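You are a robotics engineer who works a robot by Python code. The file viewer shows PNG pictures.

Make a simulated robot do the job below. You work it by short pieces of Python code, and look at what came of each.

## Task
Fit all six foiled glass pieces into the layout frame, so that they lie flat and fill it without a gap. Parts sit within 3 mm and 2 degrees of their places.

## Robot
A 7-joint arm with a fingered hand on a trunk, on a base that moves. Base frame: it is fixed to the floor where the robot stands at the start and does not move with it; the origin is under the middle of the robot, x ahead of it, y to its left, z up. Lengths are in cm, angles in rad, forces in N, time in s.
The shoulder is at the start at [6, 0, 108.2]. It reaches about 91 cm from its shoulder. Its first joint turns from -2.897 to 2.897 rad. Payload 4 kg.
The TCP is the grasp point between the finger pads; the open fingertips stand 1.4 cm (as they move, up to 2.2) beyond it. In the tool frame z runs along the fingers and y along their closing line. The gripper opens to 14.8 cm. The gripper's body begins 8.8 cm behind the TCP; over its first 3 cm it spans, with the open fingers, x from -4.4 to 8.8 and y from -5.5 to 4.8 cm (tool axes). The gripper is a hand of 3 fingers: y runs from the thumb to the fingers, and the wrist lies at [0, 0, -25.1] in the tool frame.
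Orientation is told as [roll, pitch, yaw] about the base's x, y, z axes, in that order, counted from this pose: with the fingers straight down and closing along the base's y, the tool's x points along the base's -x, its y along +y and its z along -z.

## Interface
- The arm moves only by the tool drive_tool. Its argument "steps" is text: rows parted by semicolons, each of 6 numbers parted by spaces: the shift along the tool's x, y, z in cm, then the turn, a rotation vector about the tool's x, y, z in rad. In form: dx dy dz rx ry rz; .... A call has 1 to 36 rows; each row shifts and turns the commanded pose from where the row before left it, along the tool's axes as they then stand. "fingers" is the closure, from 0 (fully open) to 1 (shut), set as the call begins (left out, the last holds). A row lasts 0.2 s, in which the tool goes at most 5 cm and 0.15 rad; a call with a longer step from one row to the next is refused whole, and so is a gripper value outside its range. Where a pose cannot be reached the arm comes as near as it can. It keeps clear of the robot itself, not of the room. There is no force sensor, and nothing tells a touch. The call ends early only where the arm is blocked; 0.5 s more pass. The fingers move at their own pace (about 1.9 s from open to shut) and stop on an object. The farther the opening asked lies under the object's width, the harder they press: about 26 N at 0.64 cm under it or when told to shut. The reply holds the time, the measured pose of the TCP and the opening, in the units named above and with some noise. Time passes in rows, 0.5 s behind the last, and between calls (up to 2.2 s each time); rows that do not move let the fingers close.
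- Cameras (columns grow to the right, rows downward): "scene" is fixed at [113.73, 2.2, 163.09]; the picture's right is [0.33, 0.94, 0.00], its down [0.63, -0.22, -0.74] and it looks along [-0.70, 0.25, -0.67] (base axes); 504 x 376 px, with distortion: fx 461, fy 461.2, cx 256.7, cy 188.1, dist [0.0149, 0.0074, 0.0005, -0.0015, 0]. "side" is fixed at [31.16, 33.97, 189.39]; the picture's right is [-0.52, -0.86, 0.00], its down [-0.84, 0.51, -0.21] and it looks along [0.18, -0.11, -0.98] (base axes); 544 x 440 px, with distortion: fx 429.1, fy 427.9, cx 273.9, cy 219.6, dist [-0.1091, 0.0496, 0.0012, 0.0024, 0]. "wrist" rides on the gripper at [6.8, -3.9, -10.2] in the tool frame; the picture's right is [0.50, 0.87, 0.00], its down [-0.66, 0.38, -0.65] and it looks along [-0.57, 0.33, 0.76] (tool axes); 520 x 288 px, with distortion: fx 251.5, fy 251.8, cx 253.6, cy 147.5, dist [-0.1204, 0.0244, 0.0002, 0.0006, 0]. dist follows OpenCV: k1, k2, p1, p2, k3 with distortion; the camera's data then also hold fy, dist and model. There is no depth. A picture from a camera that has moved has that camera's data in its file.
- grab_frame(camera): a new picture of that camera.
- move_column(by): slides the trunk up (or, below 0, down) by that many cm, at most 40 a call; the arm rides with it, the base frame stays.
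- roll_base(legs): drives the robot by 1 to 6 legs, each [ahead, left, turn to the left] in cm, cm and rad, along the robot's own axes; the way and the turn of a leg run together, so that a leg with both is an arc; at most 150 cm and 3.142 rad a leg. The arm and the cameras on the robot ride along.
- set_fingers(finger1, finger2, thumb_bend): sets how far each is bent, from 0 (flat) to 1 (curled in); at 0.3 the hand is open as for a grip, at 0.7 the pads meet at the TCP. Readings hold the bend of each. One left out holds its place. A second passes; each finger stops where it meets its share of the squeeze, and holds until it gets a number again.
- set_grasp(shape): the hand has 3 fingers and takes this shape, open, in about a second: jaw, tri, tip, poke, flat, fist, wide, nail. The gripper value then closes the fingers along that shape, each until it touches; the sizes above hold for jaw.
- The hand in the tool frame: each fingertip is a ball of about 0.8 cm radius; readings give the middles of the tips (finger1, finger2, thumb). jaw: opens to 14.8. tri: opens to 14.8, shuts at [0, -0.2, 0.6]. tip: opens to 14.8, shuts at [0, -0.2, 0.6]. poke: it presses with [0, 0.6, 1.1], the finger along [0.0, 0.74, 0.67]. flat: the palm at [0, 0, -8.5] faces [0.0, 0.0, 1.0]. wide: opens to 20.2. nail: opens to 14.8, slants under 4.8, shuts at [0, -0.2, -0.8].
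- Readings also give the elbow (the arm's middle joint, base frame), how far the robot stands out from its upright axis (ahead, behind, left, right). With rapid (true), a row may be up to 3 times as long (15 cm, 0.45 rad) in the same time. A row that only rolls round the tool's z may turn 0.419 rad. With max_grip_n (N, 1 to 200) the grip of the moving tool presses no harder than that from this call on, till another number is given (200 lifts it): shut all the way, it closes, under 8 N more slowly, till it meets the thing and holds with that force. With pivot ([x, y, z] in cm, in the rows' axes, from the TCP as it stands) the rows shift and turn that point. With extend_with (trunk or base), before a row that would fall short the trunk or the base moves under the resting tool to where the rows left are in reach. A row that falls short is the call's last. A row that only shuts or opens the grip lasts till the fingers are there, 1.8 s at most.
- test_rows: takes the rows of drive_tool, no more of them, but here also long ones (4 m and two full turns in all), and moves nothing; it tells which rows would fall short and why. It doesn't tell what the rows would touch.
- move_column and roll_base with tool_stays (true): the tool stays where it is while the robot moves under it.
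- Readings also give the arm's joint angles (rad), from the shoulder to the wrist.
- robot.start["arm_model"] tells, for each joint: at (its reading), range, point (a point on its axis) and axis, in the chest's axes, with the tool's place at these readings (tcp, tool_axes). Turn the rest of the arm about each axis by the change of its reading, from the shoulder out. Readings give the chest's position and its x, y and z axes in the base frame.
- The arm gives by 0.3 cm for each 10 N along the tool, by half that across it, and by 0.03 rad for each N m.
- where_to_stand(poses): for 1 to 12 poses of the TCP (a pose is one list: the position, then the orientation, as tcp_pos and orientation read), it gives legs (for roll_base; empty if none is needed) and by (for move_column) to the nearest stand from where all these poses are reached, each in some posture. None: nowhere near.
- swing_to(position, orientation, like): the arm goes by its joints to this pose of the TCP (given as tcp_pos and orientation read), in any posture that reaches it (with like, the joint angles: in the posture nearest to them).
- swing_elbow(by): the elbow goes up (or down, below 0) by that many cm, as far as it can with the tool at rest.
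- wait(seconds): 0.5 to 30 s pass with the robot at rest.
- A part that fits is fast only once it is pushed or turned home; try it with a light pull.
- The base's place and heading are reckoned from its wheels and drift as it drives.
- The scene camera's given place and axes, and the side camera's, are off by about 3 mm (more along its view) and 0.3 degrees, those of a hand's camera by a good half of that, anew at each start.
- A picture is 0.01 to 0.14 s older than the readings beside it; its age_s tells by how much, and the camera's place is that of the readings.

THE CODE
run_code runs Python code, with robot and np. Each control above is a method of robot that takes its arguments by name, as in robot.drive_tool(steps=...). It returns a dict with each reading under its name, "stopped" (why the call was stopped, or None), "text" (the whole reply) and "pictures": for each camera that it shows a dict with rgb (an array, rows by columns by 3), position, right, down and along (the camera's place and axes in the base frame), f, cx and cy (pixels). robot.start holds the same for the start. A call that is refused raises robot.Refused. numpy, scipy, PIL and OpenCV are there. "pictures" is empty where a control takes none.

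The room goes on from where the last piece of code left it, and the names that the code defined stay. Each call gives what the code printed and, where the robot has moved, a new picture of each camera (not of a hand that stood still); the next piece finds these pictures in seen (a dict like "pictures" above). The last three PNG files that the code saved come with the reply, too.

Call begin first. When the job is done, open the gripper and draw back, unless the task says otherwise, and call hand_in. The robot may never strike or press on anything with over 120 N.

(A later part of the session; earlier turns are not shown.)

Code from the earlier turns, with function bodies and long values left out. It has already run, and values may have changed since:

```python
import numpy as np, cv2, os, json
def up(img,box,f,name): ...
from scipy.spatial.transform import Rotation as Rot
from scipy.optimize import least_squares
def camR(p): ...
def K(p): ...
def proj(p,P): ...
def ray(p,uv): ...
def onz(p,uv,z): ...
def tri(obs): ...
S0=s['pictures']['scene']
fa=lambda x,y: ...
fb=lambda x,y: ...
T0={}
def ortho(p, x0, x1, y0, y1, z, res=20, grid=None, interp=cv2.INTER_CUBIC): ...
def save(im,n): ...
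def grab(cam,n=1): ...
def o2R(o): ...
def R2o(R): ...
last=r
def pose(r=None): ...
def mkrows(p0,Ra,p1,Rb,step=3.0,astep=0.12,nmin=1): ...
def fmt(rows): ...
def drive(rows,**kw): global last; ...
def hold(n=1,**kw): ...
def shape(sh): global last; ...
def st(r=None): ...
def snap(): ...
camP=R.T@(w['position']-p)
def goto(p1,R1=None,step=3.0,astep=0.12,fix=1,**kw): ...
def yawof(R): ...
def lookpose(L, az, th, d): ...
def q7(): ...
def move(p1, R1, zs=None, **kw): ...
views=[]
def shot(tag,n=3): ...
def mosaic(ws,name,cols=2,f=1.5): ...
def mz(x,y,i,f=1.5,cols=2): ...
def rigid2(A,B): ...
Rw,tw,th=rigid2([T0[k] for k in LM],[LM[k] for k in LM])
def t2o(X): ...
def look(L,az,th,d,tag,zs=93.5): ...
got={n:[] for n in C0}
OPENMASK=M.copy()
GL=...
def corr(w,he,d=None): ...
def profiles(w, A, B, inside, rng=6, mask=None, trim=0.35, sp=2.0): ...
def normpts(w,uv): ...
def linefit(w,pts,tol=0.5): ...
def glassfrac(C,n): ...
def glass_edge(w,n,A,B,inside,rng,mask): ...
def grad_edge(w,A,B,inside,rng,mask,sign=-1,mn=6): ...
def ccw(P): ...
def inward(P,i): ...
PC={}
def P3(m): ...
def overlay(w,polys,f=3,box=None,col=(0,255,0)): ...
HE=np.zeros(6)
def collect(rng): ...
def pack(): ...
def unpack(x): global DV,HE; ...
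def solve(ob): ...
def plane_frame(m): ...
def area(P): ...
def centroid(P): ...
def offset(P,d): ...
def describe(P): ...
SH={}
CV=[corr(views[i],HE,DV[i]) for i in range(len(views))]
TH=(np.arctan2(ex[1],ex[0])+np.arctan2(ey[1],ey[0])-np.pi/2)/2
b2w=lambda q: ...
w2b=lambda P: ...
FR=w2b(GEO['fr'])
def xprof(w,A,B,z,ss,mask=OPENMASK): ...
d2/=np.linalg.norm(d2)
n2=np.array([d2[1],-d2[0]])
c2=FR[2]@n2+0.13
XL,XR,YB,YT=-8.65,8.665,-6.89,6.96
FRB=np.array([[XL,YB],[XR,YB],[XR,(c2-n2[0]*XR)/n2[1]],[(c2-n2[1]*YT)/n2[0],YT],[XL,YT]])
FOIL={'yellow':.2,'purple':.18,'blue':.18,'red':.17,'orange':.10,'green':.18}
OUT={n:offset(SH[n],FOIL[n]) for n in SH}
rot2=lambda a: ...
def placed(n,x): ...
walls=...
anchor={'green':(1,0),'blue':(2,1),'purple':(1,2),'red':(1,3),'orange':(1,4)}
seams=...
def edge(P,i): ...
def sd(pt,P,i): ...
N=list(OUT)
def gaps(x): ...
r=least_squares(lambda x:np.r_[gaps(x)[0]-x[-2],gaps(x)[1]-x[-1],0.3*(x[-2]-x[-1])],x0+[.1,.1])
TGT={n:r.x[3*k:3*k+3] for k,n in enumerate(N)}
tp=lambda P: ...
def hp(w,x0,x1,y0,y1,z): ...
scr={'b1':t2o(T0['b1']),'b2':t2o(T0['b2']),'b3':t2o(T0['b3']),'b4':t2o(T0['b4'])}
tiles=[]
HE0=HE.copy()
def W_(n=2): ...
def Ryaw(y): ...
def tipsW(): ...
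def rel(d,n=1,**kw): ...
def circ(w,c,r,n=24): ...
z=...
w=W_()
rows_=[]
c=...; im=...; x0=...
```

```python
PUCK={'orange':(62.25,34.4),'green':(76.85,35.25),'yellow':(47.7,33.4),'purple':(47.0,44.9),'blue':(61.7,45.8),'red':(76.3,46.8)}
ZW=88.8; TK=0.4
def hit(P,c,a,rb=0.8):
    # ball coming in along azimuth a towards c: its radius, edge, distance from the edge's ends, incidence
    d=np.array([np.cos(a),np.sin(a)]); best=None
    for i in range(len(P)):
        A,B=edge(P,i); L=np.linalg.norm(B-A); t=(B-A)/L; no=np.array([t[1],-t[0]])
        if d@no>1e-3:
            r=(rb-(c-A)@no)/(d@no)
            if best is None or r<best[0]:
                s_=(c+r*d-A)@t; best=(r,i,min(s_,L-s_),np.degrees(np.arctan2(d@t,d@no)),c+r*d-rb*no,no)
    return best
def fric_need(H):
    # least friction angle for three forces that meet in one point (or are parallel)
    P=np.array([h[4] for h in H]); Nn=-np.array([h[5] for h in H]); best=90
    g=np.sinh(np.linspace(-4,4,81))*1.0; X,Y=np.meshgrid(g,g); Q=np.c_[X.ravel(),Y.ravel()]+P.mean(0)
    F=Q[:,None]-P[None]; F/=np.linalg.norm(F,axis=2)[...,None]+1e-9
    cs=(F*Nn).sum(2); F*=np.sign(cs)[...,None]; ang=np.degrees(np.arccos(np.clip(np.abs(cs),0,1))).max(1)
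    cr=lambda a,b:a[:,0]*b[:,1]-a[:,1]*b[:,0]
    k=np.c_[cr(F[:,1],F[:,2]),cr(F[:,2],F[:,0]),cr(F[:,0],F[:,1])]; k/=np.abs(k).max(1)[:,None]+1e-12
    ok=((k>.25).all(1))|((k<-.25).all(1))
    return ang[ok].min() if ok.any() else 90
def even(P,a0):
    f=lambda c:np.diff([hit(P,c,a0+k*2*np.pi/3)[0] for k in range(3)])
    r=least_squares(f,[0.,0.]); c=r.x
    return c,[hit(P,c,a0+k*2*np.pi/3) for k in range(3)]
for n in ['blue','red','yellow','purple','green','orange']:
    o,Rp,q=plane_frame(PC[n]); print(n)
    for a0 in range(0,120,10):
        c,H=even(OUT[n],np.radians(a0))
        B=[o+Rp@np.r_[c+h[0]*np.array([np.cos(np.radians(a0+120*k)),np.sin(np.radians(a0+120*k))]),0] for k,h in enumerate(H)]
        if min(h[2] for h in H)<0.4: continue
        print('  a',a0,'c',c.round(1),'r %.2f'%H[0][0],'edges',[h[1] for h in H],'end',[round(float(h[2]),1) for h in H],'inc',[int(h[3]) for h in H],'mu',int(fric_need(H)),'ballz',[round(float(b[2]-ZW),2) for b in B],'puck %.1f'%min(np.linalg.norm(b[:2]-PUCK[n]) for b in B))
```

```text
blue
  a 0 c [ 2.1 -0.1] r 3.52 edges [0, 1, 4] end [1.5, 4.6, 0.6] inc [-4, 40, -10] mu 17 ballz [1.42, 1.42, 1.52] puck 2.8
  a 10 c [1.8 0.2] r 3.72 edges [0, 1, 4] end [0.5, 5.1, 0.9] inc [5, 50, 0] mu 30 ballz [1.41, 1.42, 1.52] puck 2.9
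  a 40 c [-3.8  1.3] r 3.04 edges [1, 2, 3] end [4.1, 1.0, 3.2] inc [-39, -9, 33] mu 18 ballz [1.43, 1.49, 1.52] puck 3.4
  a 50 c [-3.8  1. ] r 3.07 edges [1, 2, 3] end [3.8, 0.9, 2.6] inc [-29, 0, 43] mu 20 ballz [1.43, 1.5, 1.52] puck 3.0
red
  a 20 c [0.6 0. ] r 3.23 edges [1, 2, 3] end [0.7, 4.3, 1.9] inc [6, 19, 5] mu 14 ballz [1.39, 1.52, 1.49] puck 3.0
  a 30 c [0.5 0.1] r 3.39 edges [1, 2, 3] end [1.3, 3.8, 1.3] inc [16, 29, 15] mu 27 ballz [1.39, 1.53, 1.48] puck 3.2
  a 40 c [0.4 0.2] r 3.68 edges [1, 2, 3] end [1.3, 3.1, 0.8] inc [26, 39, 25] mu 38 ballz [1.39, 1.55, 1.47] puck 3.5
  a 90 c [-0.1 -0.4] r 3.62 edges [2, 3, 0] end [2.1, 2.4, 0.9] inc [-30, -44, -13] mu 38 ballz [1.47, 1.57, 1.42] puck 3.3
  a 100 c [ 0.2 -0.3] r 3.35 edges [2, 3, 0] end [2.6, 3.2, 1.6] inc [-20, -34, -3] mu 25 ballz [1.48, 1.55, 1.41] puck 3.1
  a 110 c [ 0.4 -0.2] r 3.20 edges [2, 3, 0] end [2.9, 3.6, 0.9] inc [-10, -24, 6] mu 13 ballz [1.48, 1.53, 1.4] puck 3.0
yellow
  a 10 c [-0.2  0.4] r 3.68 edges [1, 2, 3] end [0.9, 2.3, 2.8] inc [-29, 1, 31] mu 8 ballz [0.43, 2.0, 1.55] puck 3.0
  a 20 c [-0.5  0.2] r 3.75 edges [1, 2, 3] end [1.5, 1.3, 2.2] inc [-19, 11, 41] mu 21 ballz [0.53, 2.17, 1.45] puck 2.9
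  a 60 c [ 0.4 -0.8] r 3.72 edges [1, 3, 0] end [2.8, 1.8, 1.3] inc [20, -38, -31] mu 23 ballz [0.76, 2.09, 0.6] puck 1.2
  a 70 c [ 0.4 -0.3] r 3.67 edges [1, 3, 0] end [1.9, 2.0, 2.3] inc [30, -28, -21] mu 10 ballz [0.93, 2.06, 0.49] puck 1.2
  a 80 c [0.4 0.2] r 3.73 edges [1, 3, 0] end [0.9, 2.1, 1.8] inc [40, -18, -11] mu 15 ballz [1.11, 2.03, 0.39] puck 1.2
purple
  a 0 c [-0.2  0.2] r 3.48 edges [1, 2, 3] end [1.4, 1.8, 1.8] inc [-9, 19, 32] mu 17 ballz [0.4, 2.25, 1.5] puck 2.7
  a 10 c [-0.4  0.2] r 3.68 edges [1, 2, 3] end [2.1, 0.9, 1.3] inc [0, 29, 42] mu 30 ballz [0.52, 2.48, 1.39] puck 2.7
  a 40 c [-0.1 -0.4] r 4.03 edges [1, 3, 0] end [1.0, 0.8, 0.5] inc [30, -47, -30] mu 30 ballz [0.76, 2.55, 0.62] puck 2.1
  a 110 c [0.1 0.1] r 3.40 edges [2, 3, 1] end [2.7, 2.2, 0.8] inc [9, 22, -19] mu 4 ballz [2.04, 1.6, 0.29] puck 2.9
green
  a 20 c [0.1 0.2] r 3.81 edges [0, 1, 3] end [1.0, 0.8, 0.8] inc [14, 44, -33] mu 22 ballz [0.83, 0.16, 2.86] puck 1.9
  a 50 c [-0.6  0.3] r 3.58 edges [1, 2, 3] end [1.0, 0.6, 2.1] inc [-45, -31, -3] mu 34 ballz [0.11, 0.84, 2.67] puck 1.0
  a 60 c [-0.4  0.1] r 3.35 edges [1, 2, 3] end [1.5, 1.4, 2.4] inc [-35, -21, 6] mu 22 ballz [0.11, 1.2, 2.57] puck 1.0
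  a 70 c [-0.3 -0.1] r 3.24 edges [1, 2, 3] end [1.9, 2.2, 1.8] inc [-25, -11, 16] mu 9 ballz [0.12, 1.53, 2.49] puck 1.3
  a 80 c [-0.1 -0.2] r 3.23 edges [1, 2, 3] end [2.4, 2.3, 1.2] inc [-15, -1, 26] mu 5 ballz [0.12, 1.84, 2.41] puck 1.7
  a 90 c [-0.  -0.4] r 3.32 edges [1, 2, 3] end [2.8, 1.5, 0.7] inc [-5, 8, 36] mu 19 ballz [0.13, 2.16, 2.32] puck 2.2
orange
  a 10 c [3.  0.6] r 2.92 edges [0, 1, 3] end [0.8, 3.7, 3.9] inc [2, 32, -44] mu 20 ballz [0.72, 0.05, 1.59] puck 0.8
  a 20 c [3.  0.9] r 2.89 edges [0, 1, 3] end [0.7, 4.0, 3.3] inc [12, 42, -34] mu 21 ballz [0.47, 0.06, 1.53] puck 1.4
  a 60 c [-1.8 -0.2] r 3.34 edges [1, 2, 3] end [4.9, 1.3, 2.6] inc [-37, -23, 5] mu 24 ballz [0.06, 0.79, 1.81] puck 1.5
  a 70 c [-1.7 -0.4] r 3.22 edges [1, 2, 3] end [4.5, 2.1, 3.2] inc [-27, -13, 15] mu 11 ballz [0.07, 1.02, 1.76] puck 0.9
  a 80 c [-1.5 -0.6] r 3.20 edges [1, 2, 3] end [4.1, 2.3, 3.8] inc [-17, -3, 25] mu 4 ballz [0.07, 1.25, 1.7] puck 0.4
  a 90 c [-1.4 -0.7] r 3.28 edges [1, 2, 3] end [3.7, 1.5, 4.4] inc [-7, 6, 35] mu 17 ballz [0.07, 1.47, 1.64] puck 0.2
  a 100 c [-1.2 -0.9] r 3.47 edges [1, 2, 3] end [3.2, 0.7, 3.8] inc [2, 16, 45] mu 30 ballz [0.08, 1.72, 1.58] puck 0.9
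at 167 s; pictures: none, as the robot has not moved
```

```python
def fval(r): return float(np.clip(1-(r-0.8)/7.4,0,1))
AZT=np.radians([30,150,-90])
def fingermask(w,grow=0.12):
    p,R=w['tool']; M=np.zeros((288,520),np.uint8)
    for a,tp_ in zip(AZT,w['tips']):
        d=np.array([np.cos(a),np.sin(a),0]); r=tp_@d; z=np.array([0,0,1.])
        s_=np.clip((8.2-r)/5.2,0,1.4)
        ch=[(d*r+z*tp_[2],.9),(d*(r+.35*s_)+z*(tp_[2]-.3),1.0),(d*(r+1.35*s_)+z*(tp_[2]-1.9+.45*s_),1.05),(d*(7.3-1.55*s_-.8*max(0,s_-1))+z*(-4.1+.65*s_),1.2),(d*3.9+z*-8.6,1.25)]
        for (A,ra),(B,rb) in zip(ch[:-1],ch[1:]):
            pts=np.vstack([circ(w,p+R@A,ra+grow),circ(w,p+R@B,rb+grow)])
            Q=(pts-w['position'])@camR(w).T; q=Q[:,:2]/np.maximum(Q[:,2:],.5); rr=np.linalg.norm(q,axis=1)[:,None]; q*=np.minimum(1,1.7/rr)
            u=proj(w,w['position']+np.c_[q,np.ones(len(q))]@camR(w))
            cv2.fillConvexPoly(M,cv2.convexHull(u.round().astype(np.int32)),1)
    return M
def showmask(im,M,f,box=None):
    Mz=cv2.resize(M,None,fx=f,fy=f,interpolation=cv2.INTER_NEAREST)
    if box: Mz=Mz[box[1]*f:box[3]*f,box[0]*f:box[2]*f]
    im=im.copy(); cv2.drawContours(im,cv2.findContours(Mz.copy(),cv2.RETR_LIST,cv2.CHAIN_APPROX_NONE)[0],-1,(255,0,255),1); return im
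def poly3(n,o,Rp,outer=False): return o+np.c_[(OUT if outer else SH)[n],np.zeros(len(SH[n]))]@Rp.T
def edge_pts(w,n,P,rng,mask):
    out=[]
    for i in range(len(P)):
        pr=profiles(w,P[i],P[(i+1)%len(P)],inward(P,i),rng,mask,trim=.3,sp=1.5)
        if pr is None: continue
        u,nr,ss,C=pr; fr=glassfrac(C,n); dist=np.linalg.norm(C-np.array(GL[n]),axis=2); pts=[]
        for j in range(len(u)):
            f=fr[j]; cr=np.where((f[:-1]<1)&(f[1:]>=1))[0]
            cr=[k for k in cr if dist[j,max(0,k-10)]<28]
            if len(cr):
                k=min(cr,key=lambda k:abs(ss[k])); pts.append(u[j]+(ss[k]+.25*(1-f[k])/(f[k+1]-f[k]))*nr[j])
        if len(pts)>=3: out.append((i,normpts(w,pts)))
    return out
def fitpiece(ws,n,o,Rp,free=(0,1,5),prior=None,rngs=(10,5,3),verbose=True):
    # pose of piece n: shifts along and turns about the base axes; 'free' picks them
    free=list(free); o0,R0_=o.copy(),Rp.copy(); x=np.zeros(len(free)+1)
    masks=[fingermask(w) if 'tips' in w else None for w in ws]
    def ps(x):
        y=np.zeros(6); y[free]=x[:-1]; return o0+y[:3],Rot.from_rotvec(y[3:]).as_matrix()@R0_
    for rng in rngs:
        P=poly3(n,*ps(x)); E=[(w,camR(w),edge_pts(w,n,P,rng,m)) for w,m in zip(ws,masks)]
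        def res(x):
            P=poly3(n,*ps(x)); r=[]
            for w,Rc,es in E:
                Q=(P-w['position'])@Rc.T
                for i,q in es:
                    l=np.cross(Q[i],Q[(i+1)%len(P)]); l/=np.hypot(l[0],l[1]); l*=np.sign(l@Q.mean(0))
                    r.append((q@l[:2]+l[2])*w['f']+x[-1])
            pri=np.array([5,5,5,1,1,1.] if prior is None else prior)[free]
            return np.concatenate(r+[x[:-1]/pri*.5,[x[-1]*3]])
        s_=least_squares(res,x,loss='cauchy',f_scale=.4 if rng<6 else 2,x_scale='jac'); x=s_.x
    if verbose: print(n,'fit',x.round(3),'med px %.2f'%np.median(np.abs(s_.fun)),'pts',[[(i,len(q)) for i,q in es] for _,_,es in E])
    return ps(x)
POSE={n:plane_frame(PC[n])[:2] for n in PC}
for n in ('blue','red'): POSE[n]=(np.r_[POSE[n][0][:2],90.25],np.eye(3))
n='blue'; a0=np.radians(-8); gc,H=even(OUT[n],a0); print(gc,H[0][0],[h[1:4] for h in H],fric_need(H))
o,Rp=POSE[n]; gp=o+np.r_[gc,0]; gR=Ryaw(a0+np.pi/2)
rel([0,0,3],2); hold(1,fingers=fval(H[0][0]+0.8),max_grip_n=6)
move(np.r_[gp[:2],96],gR); goto(np.r_[gp[:2],93],gR,step=1.5); st()
w=W_(); o,Rp=fitpiece([w],n,o,Rp)
save(showmask(overlay(w,[poly3(n,o,Rp)],3),fingermask(w),3),'a.png')
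```

```text
[ 2.2460113  -0.39162205] 3.4509198142822566 [(0, np.float64(2.266367542035325), np.float64(-12.918440577030724)), (1, np.float64(3.925596126117773), np.float64(32.322599231577286)), (4, np.float64(0.4346090330116545), np.float64(-18.524310713965058))] 8.275776511453847
t 173.3 pos [64.02, 45.77, 93.03] ori [-0.001, -0.003, 1.427] w 6.86 bend [0.52, 0.52, 0.51] tips [[3.7, 2.13, 0.62], [-3.65, 2.09, 0.68], [-0.02, -4.27, 0.58]] stop None
blue fit [-0.008 -0.017  0.001  0.817] med px 0.19 pts [[(0, 54), (1, 80), (2, 21), (3, 55), (4, 61)]]
at 173 s; pictures: scene, wrist, side, a.png
```

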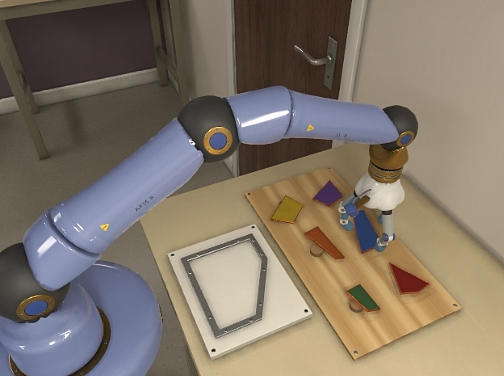

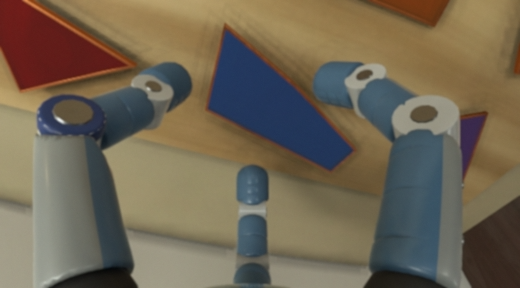

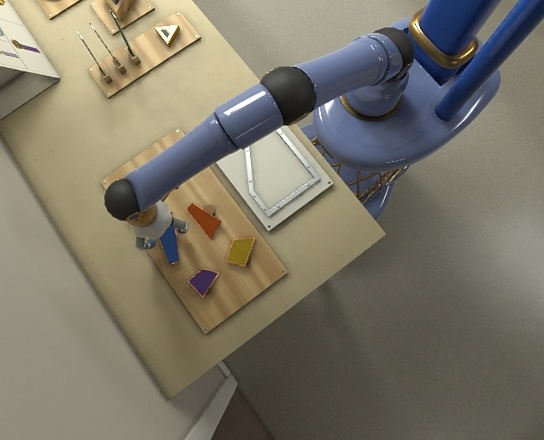

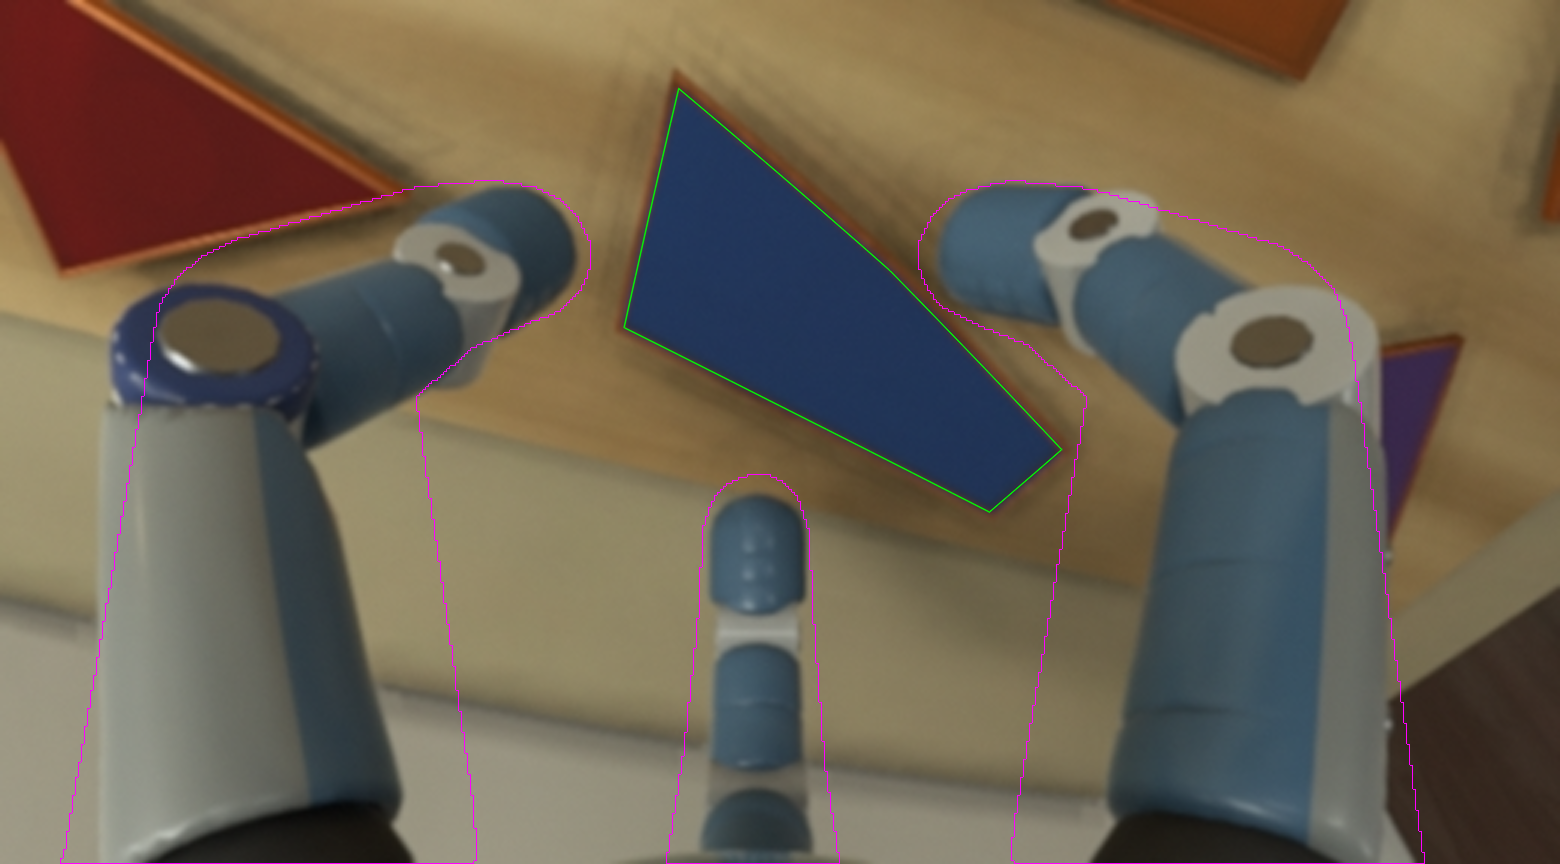

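```python
def fingermask(w,grow=0.1):
    p,R=w['tool']; M=np.zeros((288,520),np.uint8)
    for a,tp_ in zip(AZT,w['tips']):
        d=np.array([np.cos(a),np.sin(a),0]); r=tp_@d; z=np.array([0,0,1.])
        s_=np.clip((8.2-r)/5.2,0,1.4)
        ch=[(d*r+z*tp_[2],.85),(d*(r+.35*s_)+z*(tp_[2]-.3),1.0),(d*(r+1.55*s_)+z*(tp_[2]-1.7+.45*s_),1.05),(d*(7.5-1.3*s_-1.8*max(0,s_-1))+z*(-4.1+.65*s_),1.1),(d*4.3+z*-8.6,1.05)]
        for (A,ra),(B,rb) in zip(ch[:-1],ch[1:]):
            pts=np.vstack([circ(w,p+R@A,ra+grow),circ(w,p+R@B,rb+grow)])
            Q=(pts-w['position'])@camR(w).T; q=Q[:,:2]/np.maximum(Q[:,2:],.5); rr=np.linalg.norm(q,axis=1)[:,None]; q*=np.minimum(1,1.7/rr)
            u=proj(w,w['position']+np.c_[q,np.ones(len(q))]@camR(w))
            cv2.fillConvexPoly(M,cv2.convexHull(u.round().astype(np.int32)),1)
    return M
POSE[n]=(o,Rp); gp=o+np.r_[gc,0]
goto(np.r_[gp[:2],91.6],gR,step=1.0); goto(np.r_[gp[:2],90.78],gR,step=0.5); st()
w1=W_()
hold(8,fingers=1.0,max_grip_n=6); st(); hold(3); st()
w=W_(); o2,Rp2=fitpiece([w],n,o,Rp,free=range(6),prior=[1,1,.2,.05,.05,.3])
print(np.linalg.norm(np.array(last['fingertips'])[:,:2],axis=1))
save(np.vstack([overlay(w1,[poly3(n,o,Rp)],3,(60,10,460,230)),showmask(overlay(w,[poly3(n,o2,Rp2)],3,(60,10,460,230)),fingermask(w),3,(60,10,460,230))]),'a.png')
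```

```text
t 176.0 pos [64.13, 45.77, 90.83] ori [0.008, -0.005, 1.43] w 6.86 bend [0.52, 0.52, 0.51] tips [[3.7, 2.13, 0.62], [-3.65, 2.09, 0.68], [-0.02, -4.27, 0.58]] stop None
t 178.4 pos [64.12, 45.8, 90.83] ori [0.008, -0.005, 1.43] w 4.75 bend [0.56, 0.58, 0.57] tips [[2.92, 1.56, 0.57], [-2.69, 1.52, 0.54], [0.03, -3.07, 0.69]] stop None
t 179.1 pos [64.13, 45.8, 90.83] ori [0.008, -0.005, 1.43] w 4.75 bend [0.56, 0.58, 0.57] tips [[2.92, 1.56, 0.57], [-2.69, 1.52, 0.54], [0.03, -3.07, 0.69]] stop None
blue fit [ 0.026 -0.3    0.317  0.024 -0.007 -0.018  0.121] med px 0.21 pts [[(0, 34), (1, 50), (2, 23), (3, 49), (4, 52)]]
[3.31058907 3.08974109 3.07014658]
at 179 s; pictures: scene, wrist, side, a.png
```

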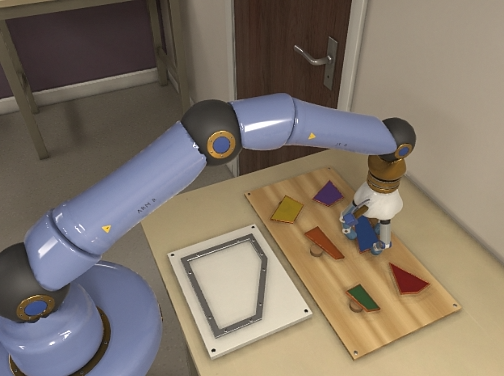

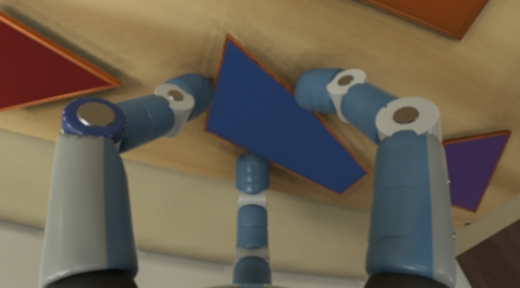

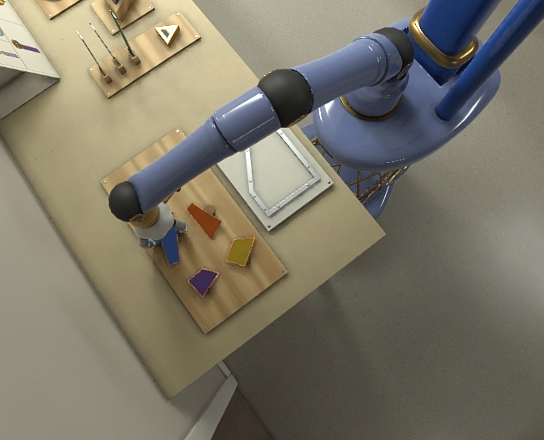

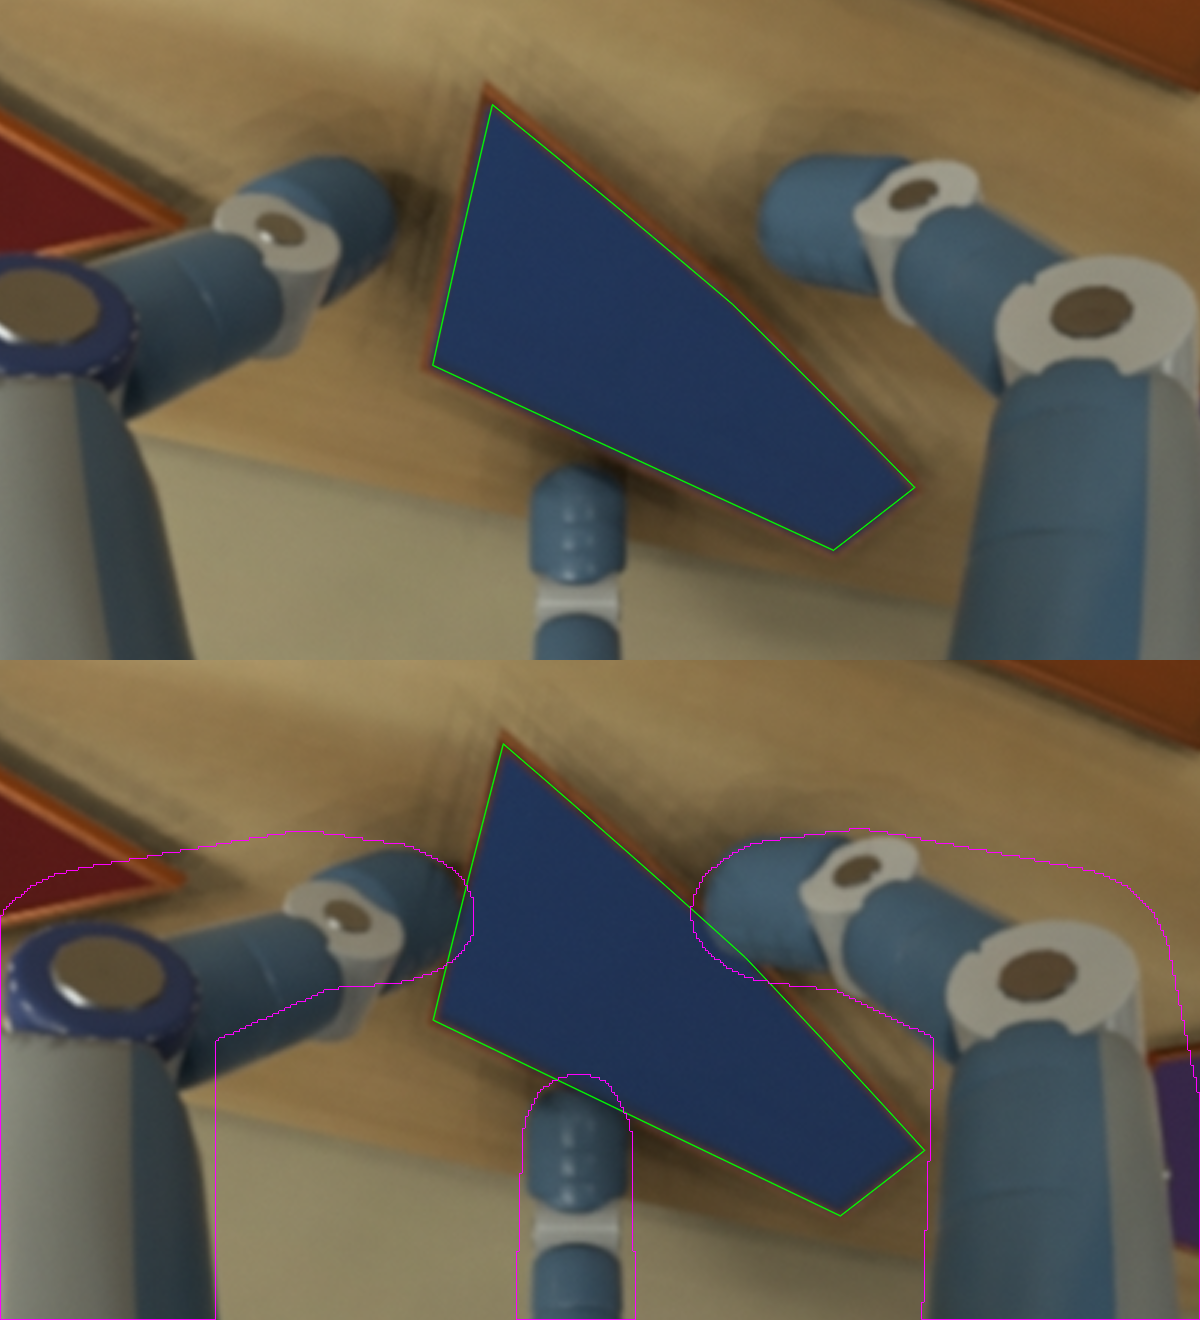

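```python
fitpiece([w1],n,o,Rp,free=range(6),prior=[1,1,.2,.05,.05,.3])
fitpiece([w1],n,o,Rp,free=(0,1,2,5))
fitpiece([w],n,o,Rp,free=(0,1,2,5))
def inhand(n,o,Rp,w,verbose=True):
    o2,R2=fitpiece([w],n,o,Rp,free=range(6),prior=[1,1,.3,.1,.1,.3],verbose=verbose); p,R=w['tool']
    return R.T@(o2-p),R.T@R2
def fromhand(h,pr=None):
    p,R=pr or pose(); return p+R@h[0],R@h[1]
def hs(h): return 'in hand: %s tilt/turn %s'%(h[0].round(2),np.degrees(Rot.from_matrix(np.diag([1,-1,-1.])@h[1]).as_euler('ZYX')).round(1))
h=inhand(n,o2,Rp2,w); print(hs(h))
ws=[w]
rel([0,0,1.0],3); st(); w=W_(); h=inhand(n,*fromhand(h),w); print(hs(h)); ws.append(w)
rel([0,0,2.0],3); st(); w=W_(); h=inhand(n,*fromhand(h),w); print(hs(h)); ws.append(w)
last=robot.wait(seconds=5); st(); w=W_(); h=inhand(n,*fromhand(h),w); print(hs(h)); ws.append(w)
mosaic([x['rgb'][20:220,130:390] for x in ws],'a.png',2,3)
sc=grab('scene',3); up(sc['rgb'],(320,170,420,270),9,'b.png')
```

```text
blue fit [ 0.077 -0.072  0.129  0.039  0.004  0.007  0.01 ] med px 0.12 pts [[(0, 61), (1, 60), (2, 23), (3, 59), (4, 70)]]
blue fit [ 0.071 -0.089  0.19   0.     0.358] med px 0.14 pts [[(0, 60), (1, 60), (2, 23), (3, 58), (4, 70)]]
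blue fit [ 0.002 -0.256  0.255 -0.019  0.671] med px 0.20 pts [[(0, 33), (1, 49), (2, 23), (3, 50), (4, 50)]]
blue fit [ 0.001 -0.002  0.002  0.001 -0.     0.     0.098] med px 0.21 pts [[(0, 33), (1, 49), (2, 23), (3, 49), (4, 52)]]
in hand: [0.21 2.29 0.28] tilt/turn [97.1 -0.8  1.1]
t 180.2 pos [64.22, 45.73, 91.57] ori [0.008, -0.005, 1.43] w 4.52 bend [0.58, 0.59, 0.58] tips [[2.58, 1.44, 0.61], [-2.53, 1.55, 0.57], [0.0, -2.81, 0.53]] stop None
blue fit [-0.344 -0.169 -0.125  0.027 -0.087 -0.016  1.02 ] med px 0.18 pts [[(0, 41), (1, 46), (2, 6), (3, 30), (4, 35)]]
in hand: [0.43 2.61 0.4 ] tilt/turn [96.1 -5.8  2.8]
t 181.2 pos [64.06, 46.01, 93.71] ori [0.008, -0.005, 1.43] w 4.44 bend [0.58, 0.59, 0.58] tips [[2.58, 1.44, 0.61], [-2.53, 1.55, 0.57], [0.0, -2.81, 0.53]] stop None
blue fit [ 0.251 -0.055 -0.183  0.071 -0.014 -0.002  0.855] med px 0.21 pts [[(0, 38), (1, 63), (2, 22), (3, 32), (4, 38)]]
in hand: [0.45 2.35 0.59] tilt/turn [95.6 -6.4  6.9]
t 186.2 pos [64.06, 46.03, 93.68] ori [0.008, -0.005, 1.43] w 4.39 bend [0.58, 0.59, 0.58] tips [[2.57, 1.5, 0.55], [-2.5, 1.53, 0.57], [-0.05, -2.93, 0.65]] stop None
blue fit [ 0.05   0.087 -0.006 -0.004  0.04  -0.011  0.728] med px 0.23 pts [[(0, 37), (1, 64), (2, 23), (3, 40), (4, 39)]]
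in hand: [0.36 2.31 0.59] tilt/turn [95.  -4.2  6.6]
at 186 s; pictures: scene, wrist, side, a.png, b.png
```

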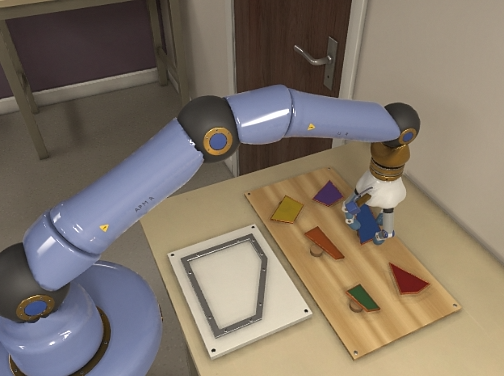

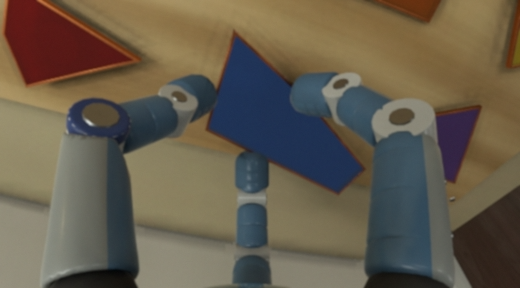

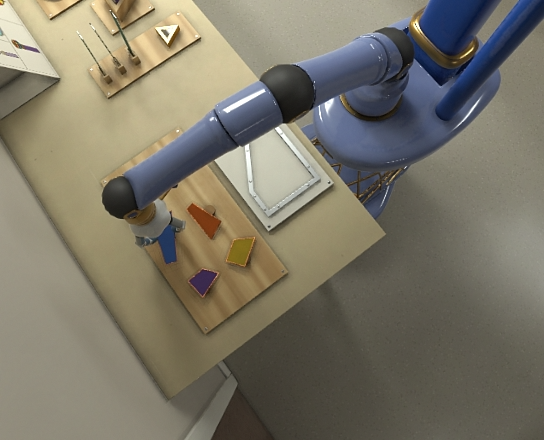

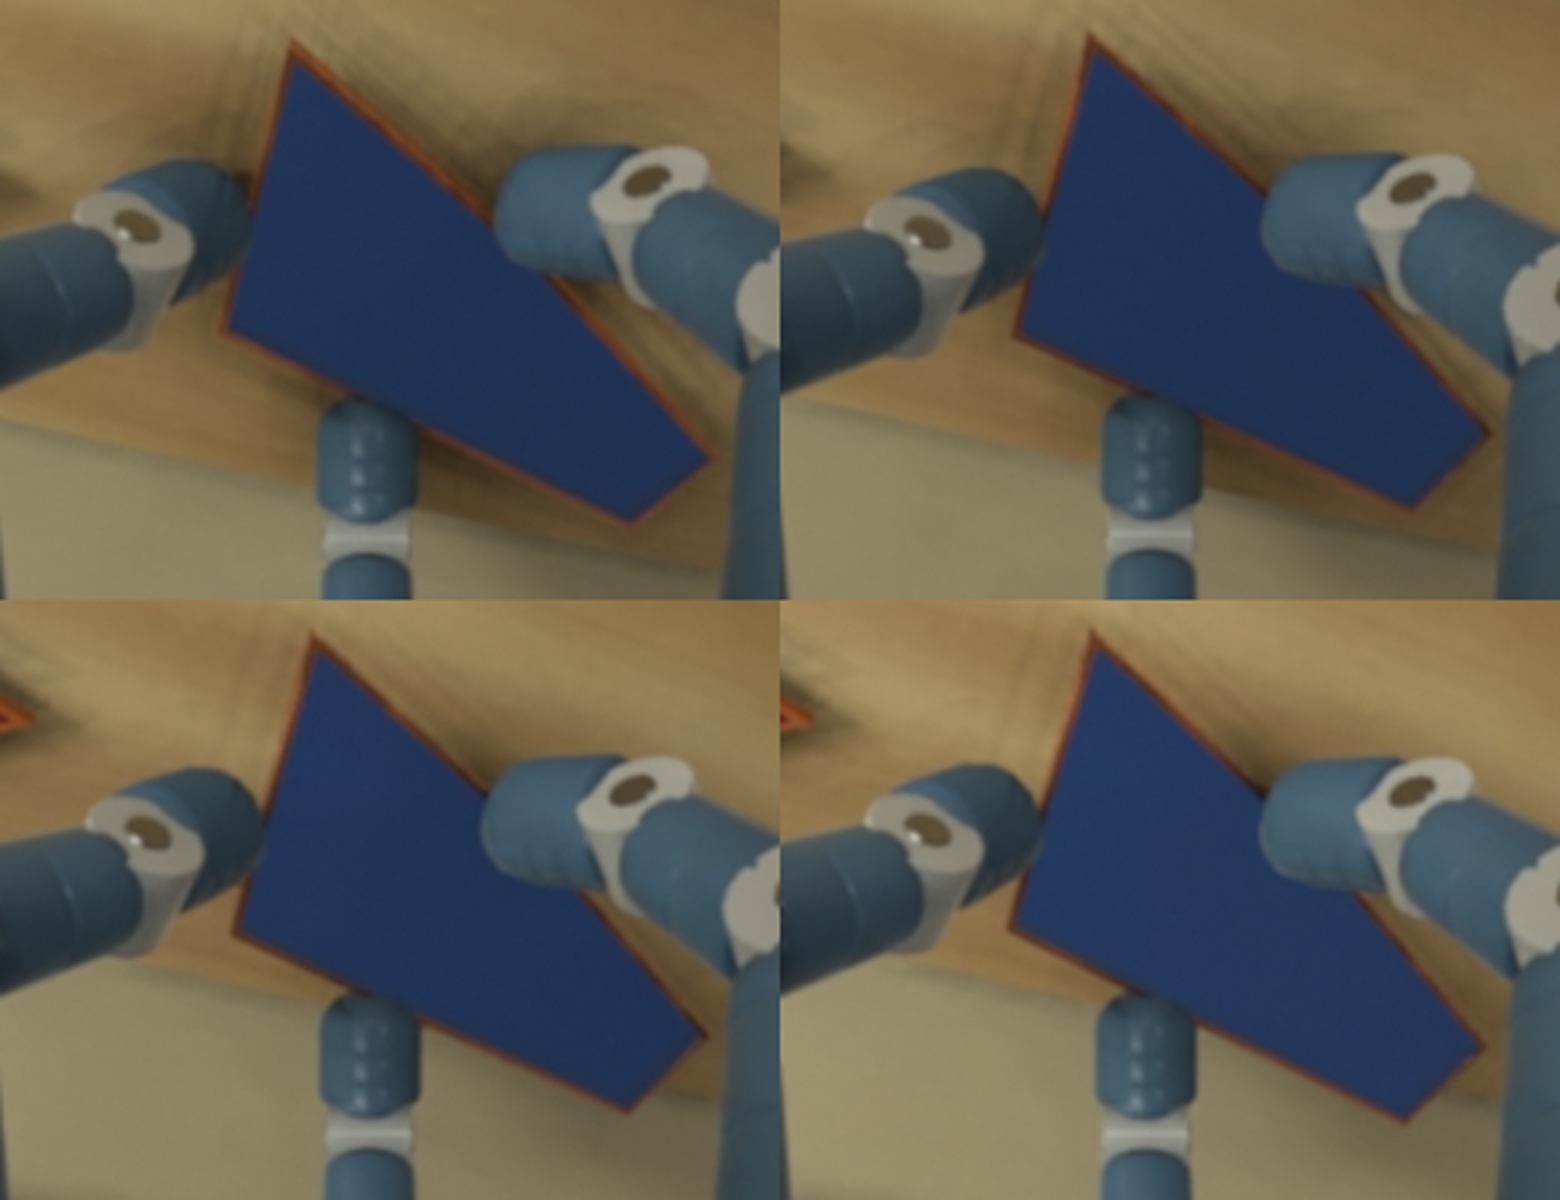

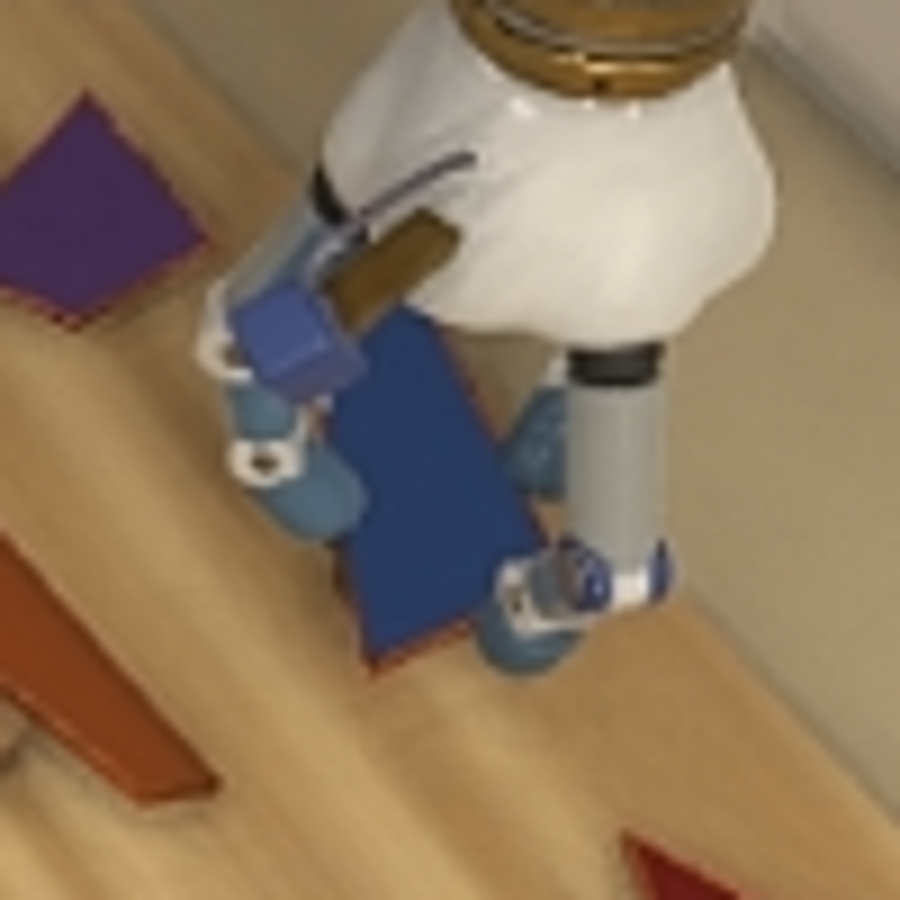

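```python
def tipinfo(n,o,Rp,w):
    p,R=w['tool']; T=(p+w['tips']@R.T-o)@Rp; out=[]
    for t in T:
        d=[sd(t[:2],OUT[n],i) for i in range(len(OUT[n]))]; i=int(np.argmax(d)); out.append('e%d out %.2f up %.2f'%(i,d[i],t[2]))
    return ' | '.join(out)
print('first grip',tipinfo(n,o2,Rp2,ws[0]))
oa,Ra_=fitpiece([ws[0]],n,o+[0,0,.15],Rp); print('first grip, flat',tipinfo(n,oa,Ra_,ws[0]))
print('now',tipinfo(n,*fromhand(h,w['tool']),w))
rel([0,0,-2.0],4); rel([0,0,-0.7],4); st()
w=W_(); h=inhand(n,*fromhand(h),w); print(hs(h),fromhand(h)[0]); wa=w
hold(6,fingers=fval(4.2)); st()
w=W_(); o,Rp=fitpiece([w],n,*POSE[n],free=(0,1,2,5)); print(o)
mosaic([x['rgb'][20:220,130:390] for x in (wa,w)],'a.png',2,3)
```

```text
first grip e4 out 0.40 up -0.24 | e1 out 0.80 up -0.33 | e0 out 0.51 up -0.47
blue fit [-0.031 -0.191 -0.019  1.11 ] med px 0.25 pts [[(0, 32), (1, 49), (2, 23), (3, 48), (4, 50)]]
first grip, flat e4 out 0.48 up -0.14 | e1 out 0.71 up -0.08 | e0 out 0.56 up -0.28
now e4 out -0.17 up 0.26 | e1 out 0.76 up -0.37 | e0 out 0.44 up -0.43
t 188.7 pos [63.95, 45.75, 91.17] ori [0.009, -0.005, 1.43] w 4.37 bend [0.58, 0.6, 0.59] tips [[2.7, 1.41, 0.46], [-2.46, 1.18, 0.48], [0.04, -2.41, 0.41]] stop None
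blue fit [-0.01   0.025  0.096  0.047  0.152  0.002  1.053] med px 0.22 pts [[(0, 35), (1, 53), (2, 22), (3, 43), (4, 50)]]
in hand: [0.33 2.32 0.5 ] tilt/turn [95.1  4.7  8.8] [61.59750859 45.7491736  90.69391693]
t 191.0 pos [64.11, 45.78, 91.13] ori [0.008, -0.005, 1.43] w 6.82 bend [0.52, 0.52, 0.52] tips [[3.61, 2.17, 0.61], [-3.59, 2.13, 0.62], [0.03, -4.07, 0.57]] stop None
blue fit [-0.131 -0.248  0.155 -0.068  0.486] med px 0.25 pts [[(0, 62), (1, 57), (2, 23), (3, 56), (4, 70)]]
[61.67324426 45.9648909  90.40507825]
at 191 s; pictures: scene, wrist, side, a.png
```

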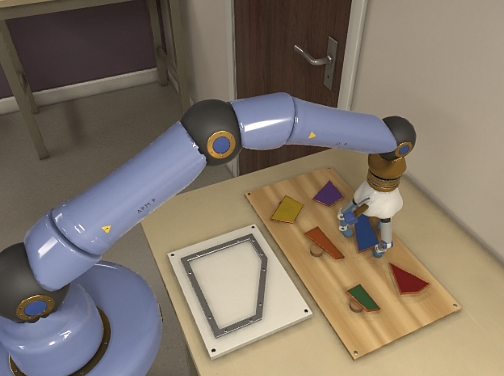

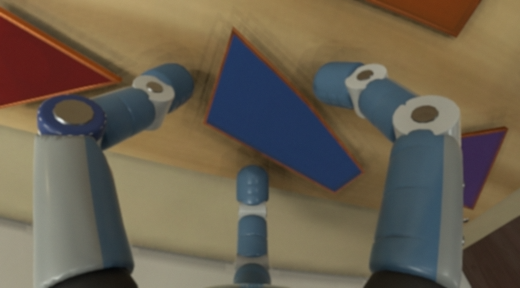

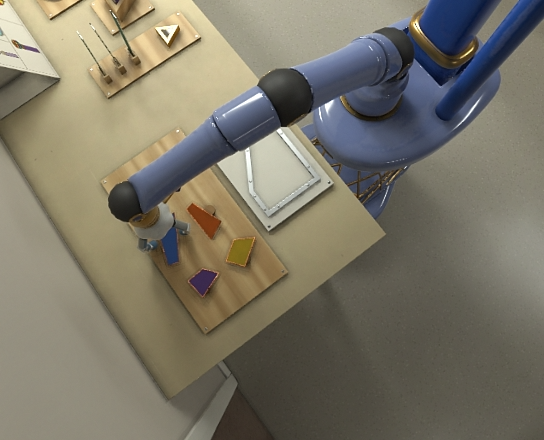

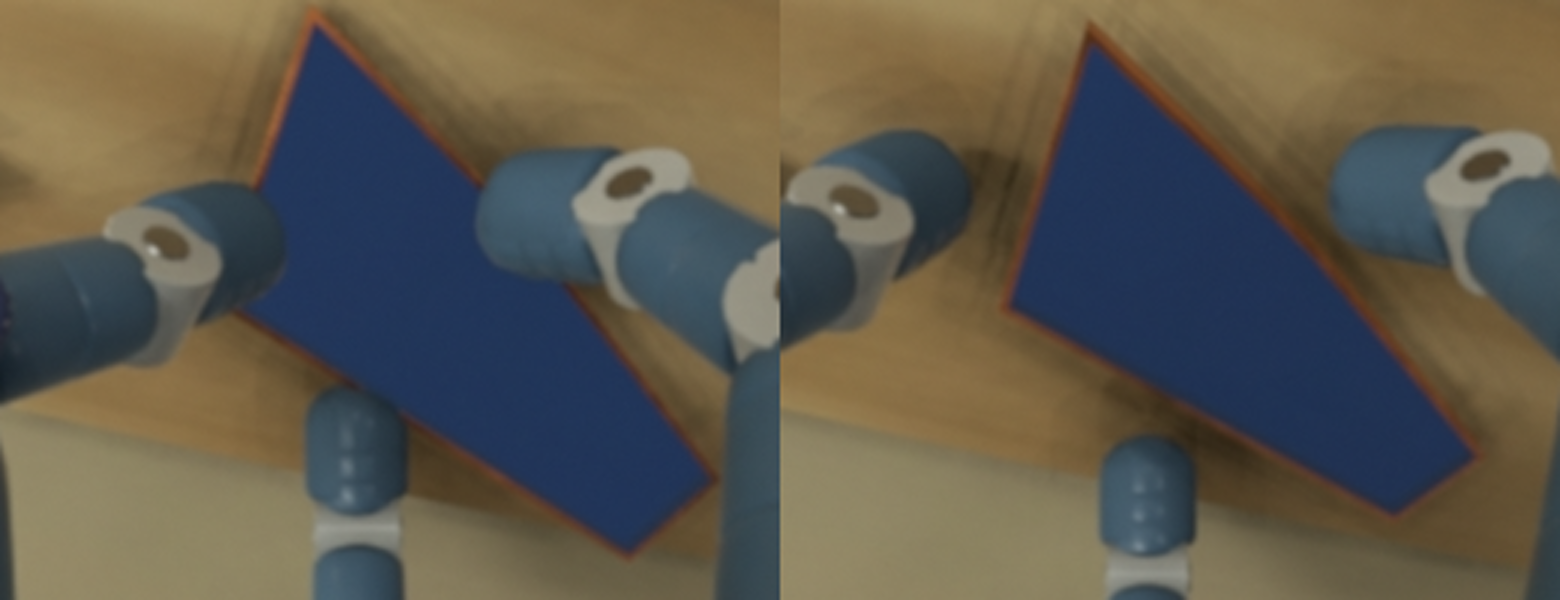

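```python
POSE['blue']=fitpiece([w],n,np.r_[o[:2],90.33],Rp)
rel([0,0,12],4)
J0=last['joint angles']
Rz3=np.eye(3); Rz3[:2,:2]=Rw
SC=dict(S0); SC['position']=t2o(S0['position'])
for k in ('right','down','along'): SC[k]=Rz3@S0[k]
Rc=camR(SC); zt=Rc[0]; 
for sg in (1,-1):
    yt=sg*Rc[1]; xt=np.cross(yt,zt); Rt=np.c_[xt,yt,zt]; pt=SC['position']+Rc[2]*28+yt*3
    print(pt,R2o(Rt),(pt+Rt@camP-SC['position'])@Rc.T)
move([75,25,120],Ryaw(0.2)); st()
p,R=pose()
for sg in (1,-1):
    yt=sg*Rc[1]; xt=np.cross(yt,zt); Rt=np.c_[xt,yt,zt]; pt=SC['position']+Rc[2]*28+yt*3
    rows=mkrows(p,R,pt,Rt,4,.13); print(len(rows),robot.test_rows(steps=fmt(rows))['text'])
```

```text
blue fit [-0.023  0.045  0.001  0.808] med px 0.27 pts [[(0, 62), (1, 55), (2, 23), (3, 56), (4, 69)]]
[ 98.10231229   6.58610538 142.01776005] [-1.57079748  0.73875573  2.76122867] [-10.18387578  -0.87069276  21.18696752]
[ 94.35085417   8.08606158 146.45360195] [ 1.57079748 -0.73875573 -0.38036398] [-10.18387578   0.87069276  34.81303248]
t 195.4 pos [75.21, 24.92, 119.87] ori [-0.006, -0.007, 0.203] w 6.83 bend [0.52, 0.52, 0.52] tips [[3.61, 2.17, 0.61], [-3.59, 2.13, 0.62], [0.03, -4.07, 0.57]] stop None
24 every row is in reach
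fingertips at the last pose, as now bent (base frame): [[102.3, 5.4, 142.8], [97.3, 7.4, 137.9], [95.9, 8.0, 144.9]]
13 every row is in reach
fingertips at the last pose, as now bent (base frame): [[90.9, 10.0, 145.5], [95.9, 8.0, 150.4], [97.3, 7.4, 143.4]]
at 195 s; pictures: scene, wrist, side
```

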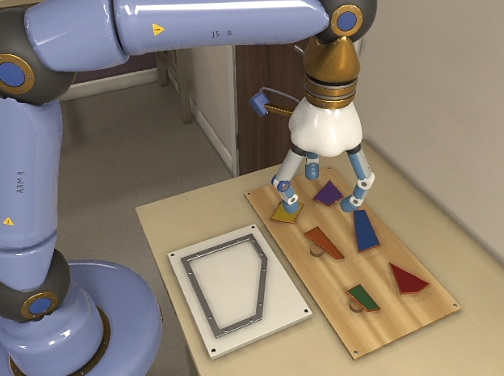

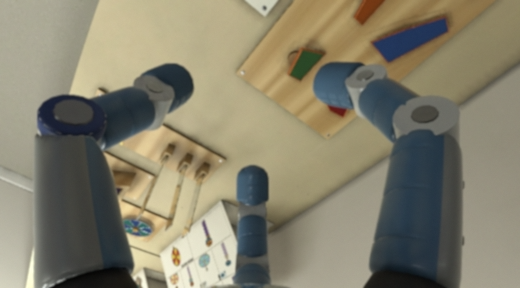

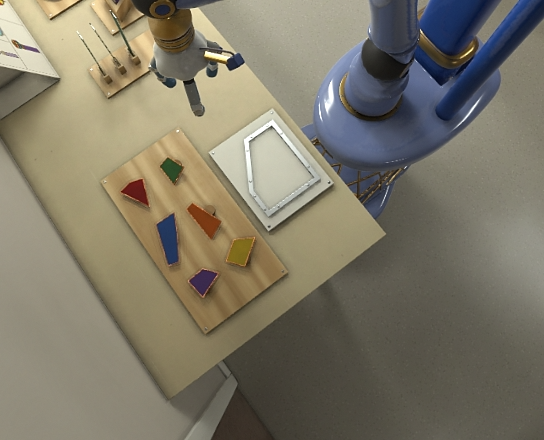

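```python
Pback=pose()
sg=-1; yt=sg*Rc[1]; xt=np.cross(yt,zt); Rt=np.c_[xt,yt,zt]; pt=SC['position']+Rc[2]*26+yt*3
goto(pt,Rt,step=3.5,astep=.12); st()
def profile_img(n_=2):
    sc=grab('scene',n_); q=dict(SC); q['rgb']=sc['rgb']; p,R=pose()
    ys=np.arange(-7,1,.02); zs=np.arange(-5,2.6,.02); Y,Z=np.meshgrid(ys,zs)
    u=proj(q,p+np.c_[0*Y.ravel(),Y.ravel(),Z.ravel()]@R.T).astype(np.float32)
    im=cv2.remap(q['rgb'],u[:,0].reshape(Y.shape),u[:,1].reshape(Y.shape),cv2.INTER_CUBIC).copy()
    for y in range(-7,1):
        for z in range(-5,3): cv2.drawMarker(im,(int((y+7)*50),int((z+5)*50)),(255,0,0),0,5)
    t=last['fingertips'][2]; cv2.circle(im,(int((t[1]+7)*50),int((t[2]+5)*50)),40,(0,255,0),1); cv2.drawMarker(im,(int((t[1]+7)*50),int((t[2]+5)*50)),(0,255,0),0,7)
    return im
ims=[]
for r_ in (4.5,3.5,2.7,1.5):
    hold(4,fingers=fval(r_)); ims.append(profile_img()); print(last['fingertips'])
shape('nail')
for r_ in (4.2,3.7,3.2,2.4):
    hold(5,fingers=fval(r_)); ims.append(profile_img()); print(last['fingertips'])
mosaic(ims,'a.png',4,1)
```

```text
t 200.0 pos [95.75, 7.48, 147.96] ori [1.575, -0.74, -0.387] w 6.83 bend [0.51, 0.52, 0.52] tips [[3.61, 2.17, 0.61], [-3.59, 2.13, 0.62], [0.03, -4.07, 0.57]] stop None
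[[3.79, 2.23, 0.57], [-3.84, 2.18, 0.62], [0.03, -4.49, 0.58]]
[[2.99, 1.67, 0.63], [-2.9, 1.64, 0.56], [-0.01, -3.5, 0.58]]
[[2.33, 1.27, 0.64], [-2.29, 1.27, 0.51], [-0.03, -2.72, 0.64]]
[[1.19, 0.67, 0.49], [-1.33, 0.77, 0.57], [0.0, -1.56, 0.58]]
[[3.55, 2.12, 0.28], [-3.56, 2.15, 0.38], [0.02, -4.18, 0.36]]
[[3.27, 1.85, -0.19], [-3.26, 1.79, -0.17], [-0.03, -3.71, -0.23]]
[[2.78, 1.66, -0.78], [-2.8, 1.58, -0.79], [-0.07, -3.17, -0.81]]
[[2.06, 1.22, -0.84], [-2.04, 1.12, -0.79], [-0.04, -2.38, -0.77]]
at 216 s; pictures: scene, wrist, side, a.png
```

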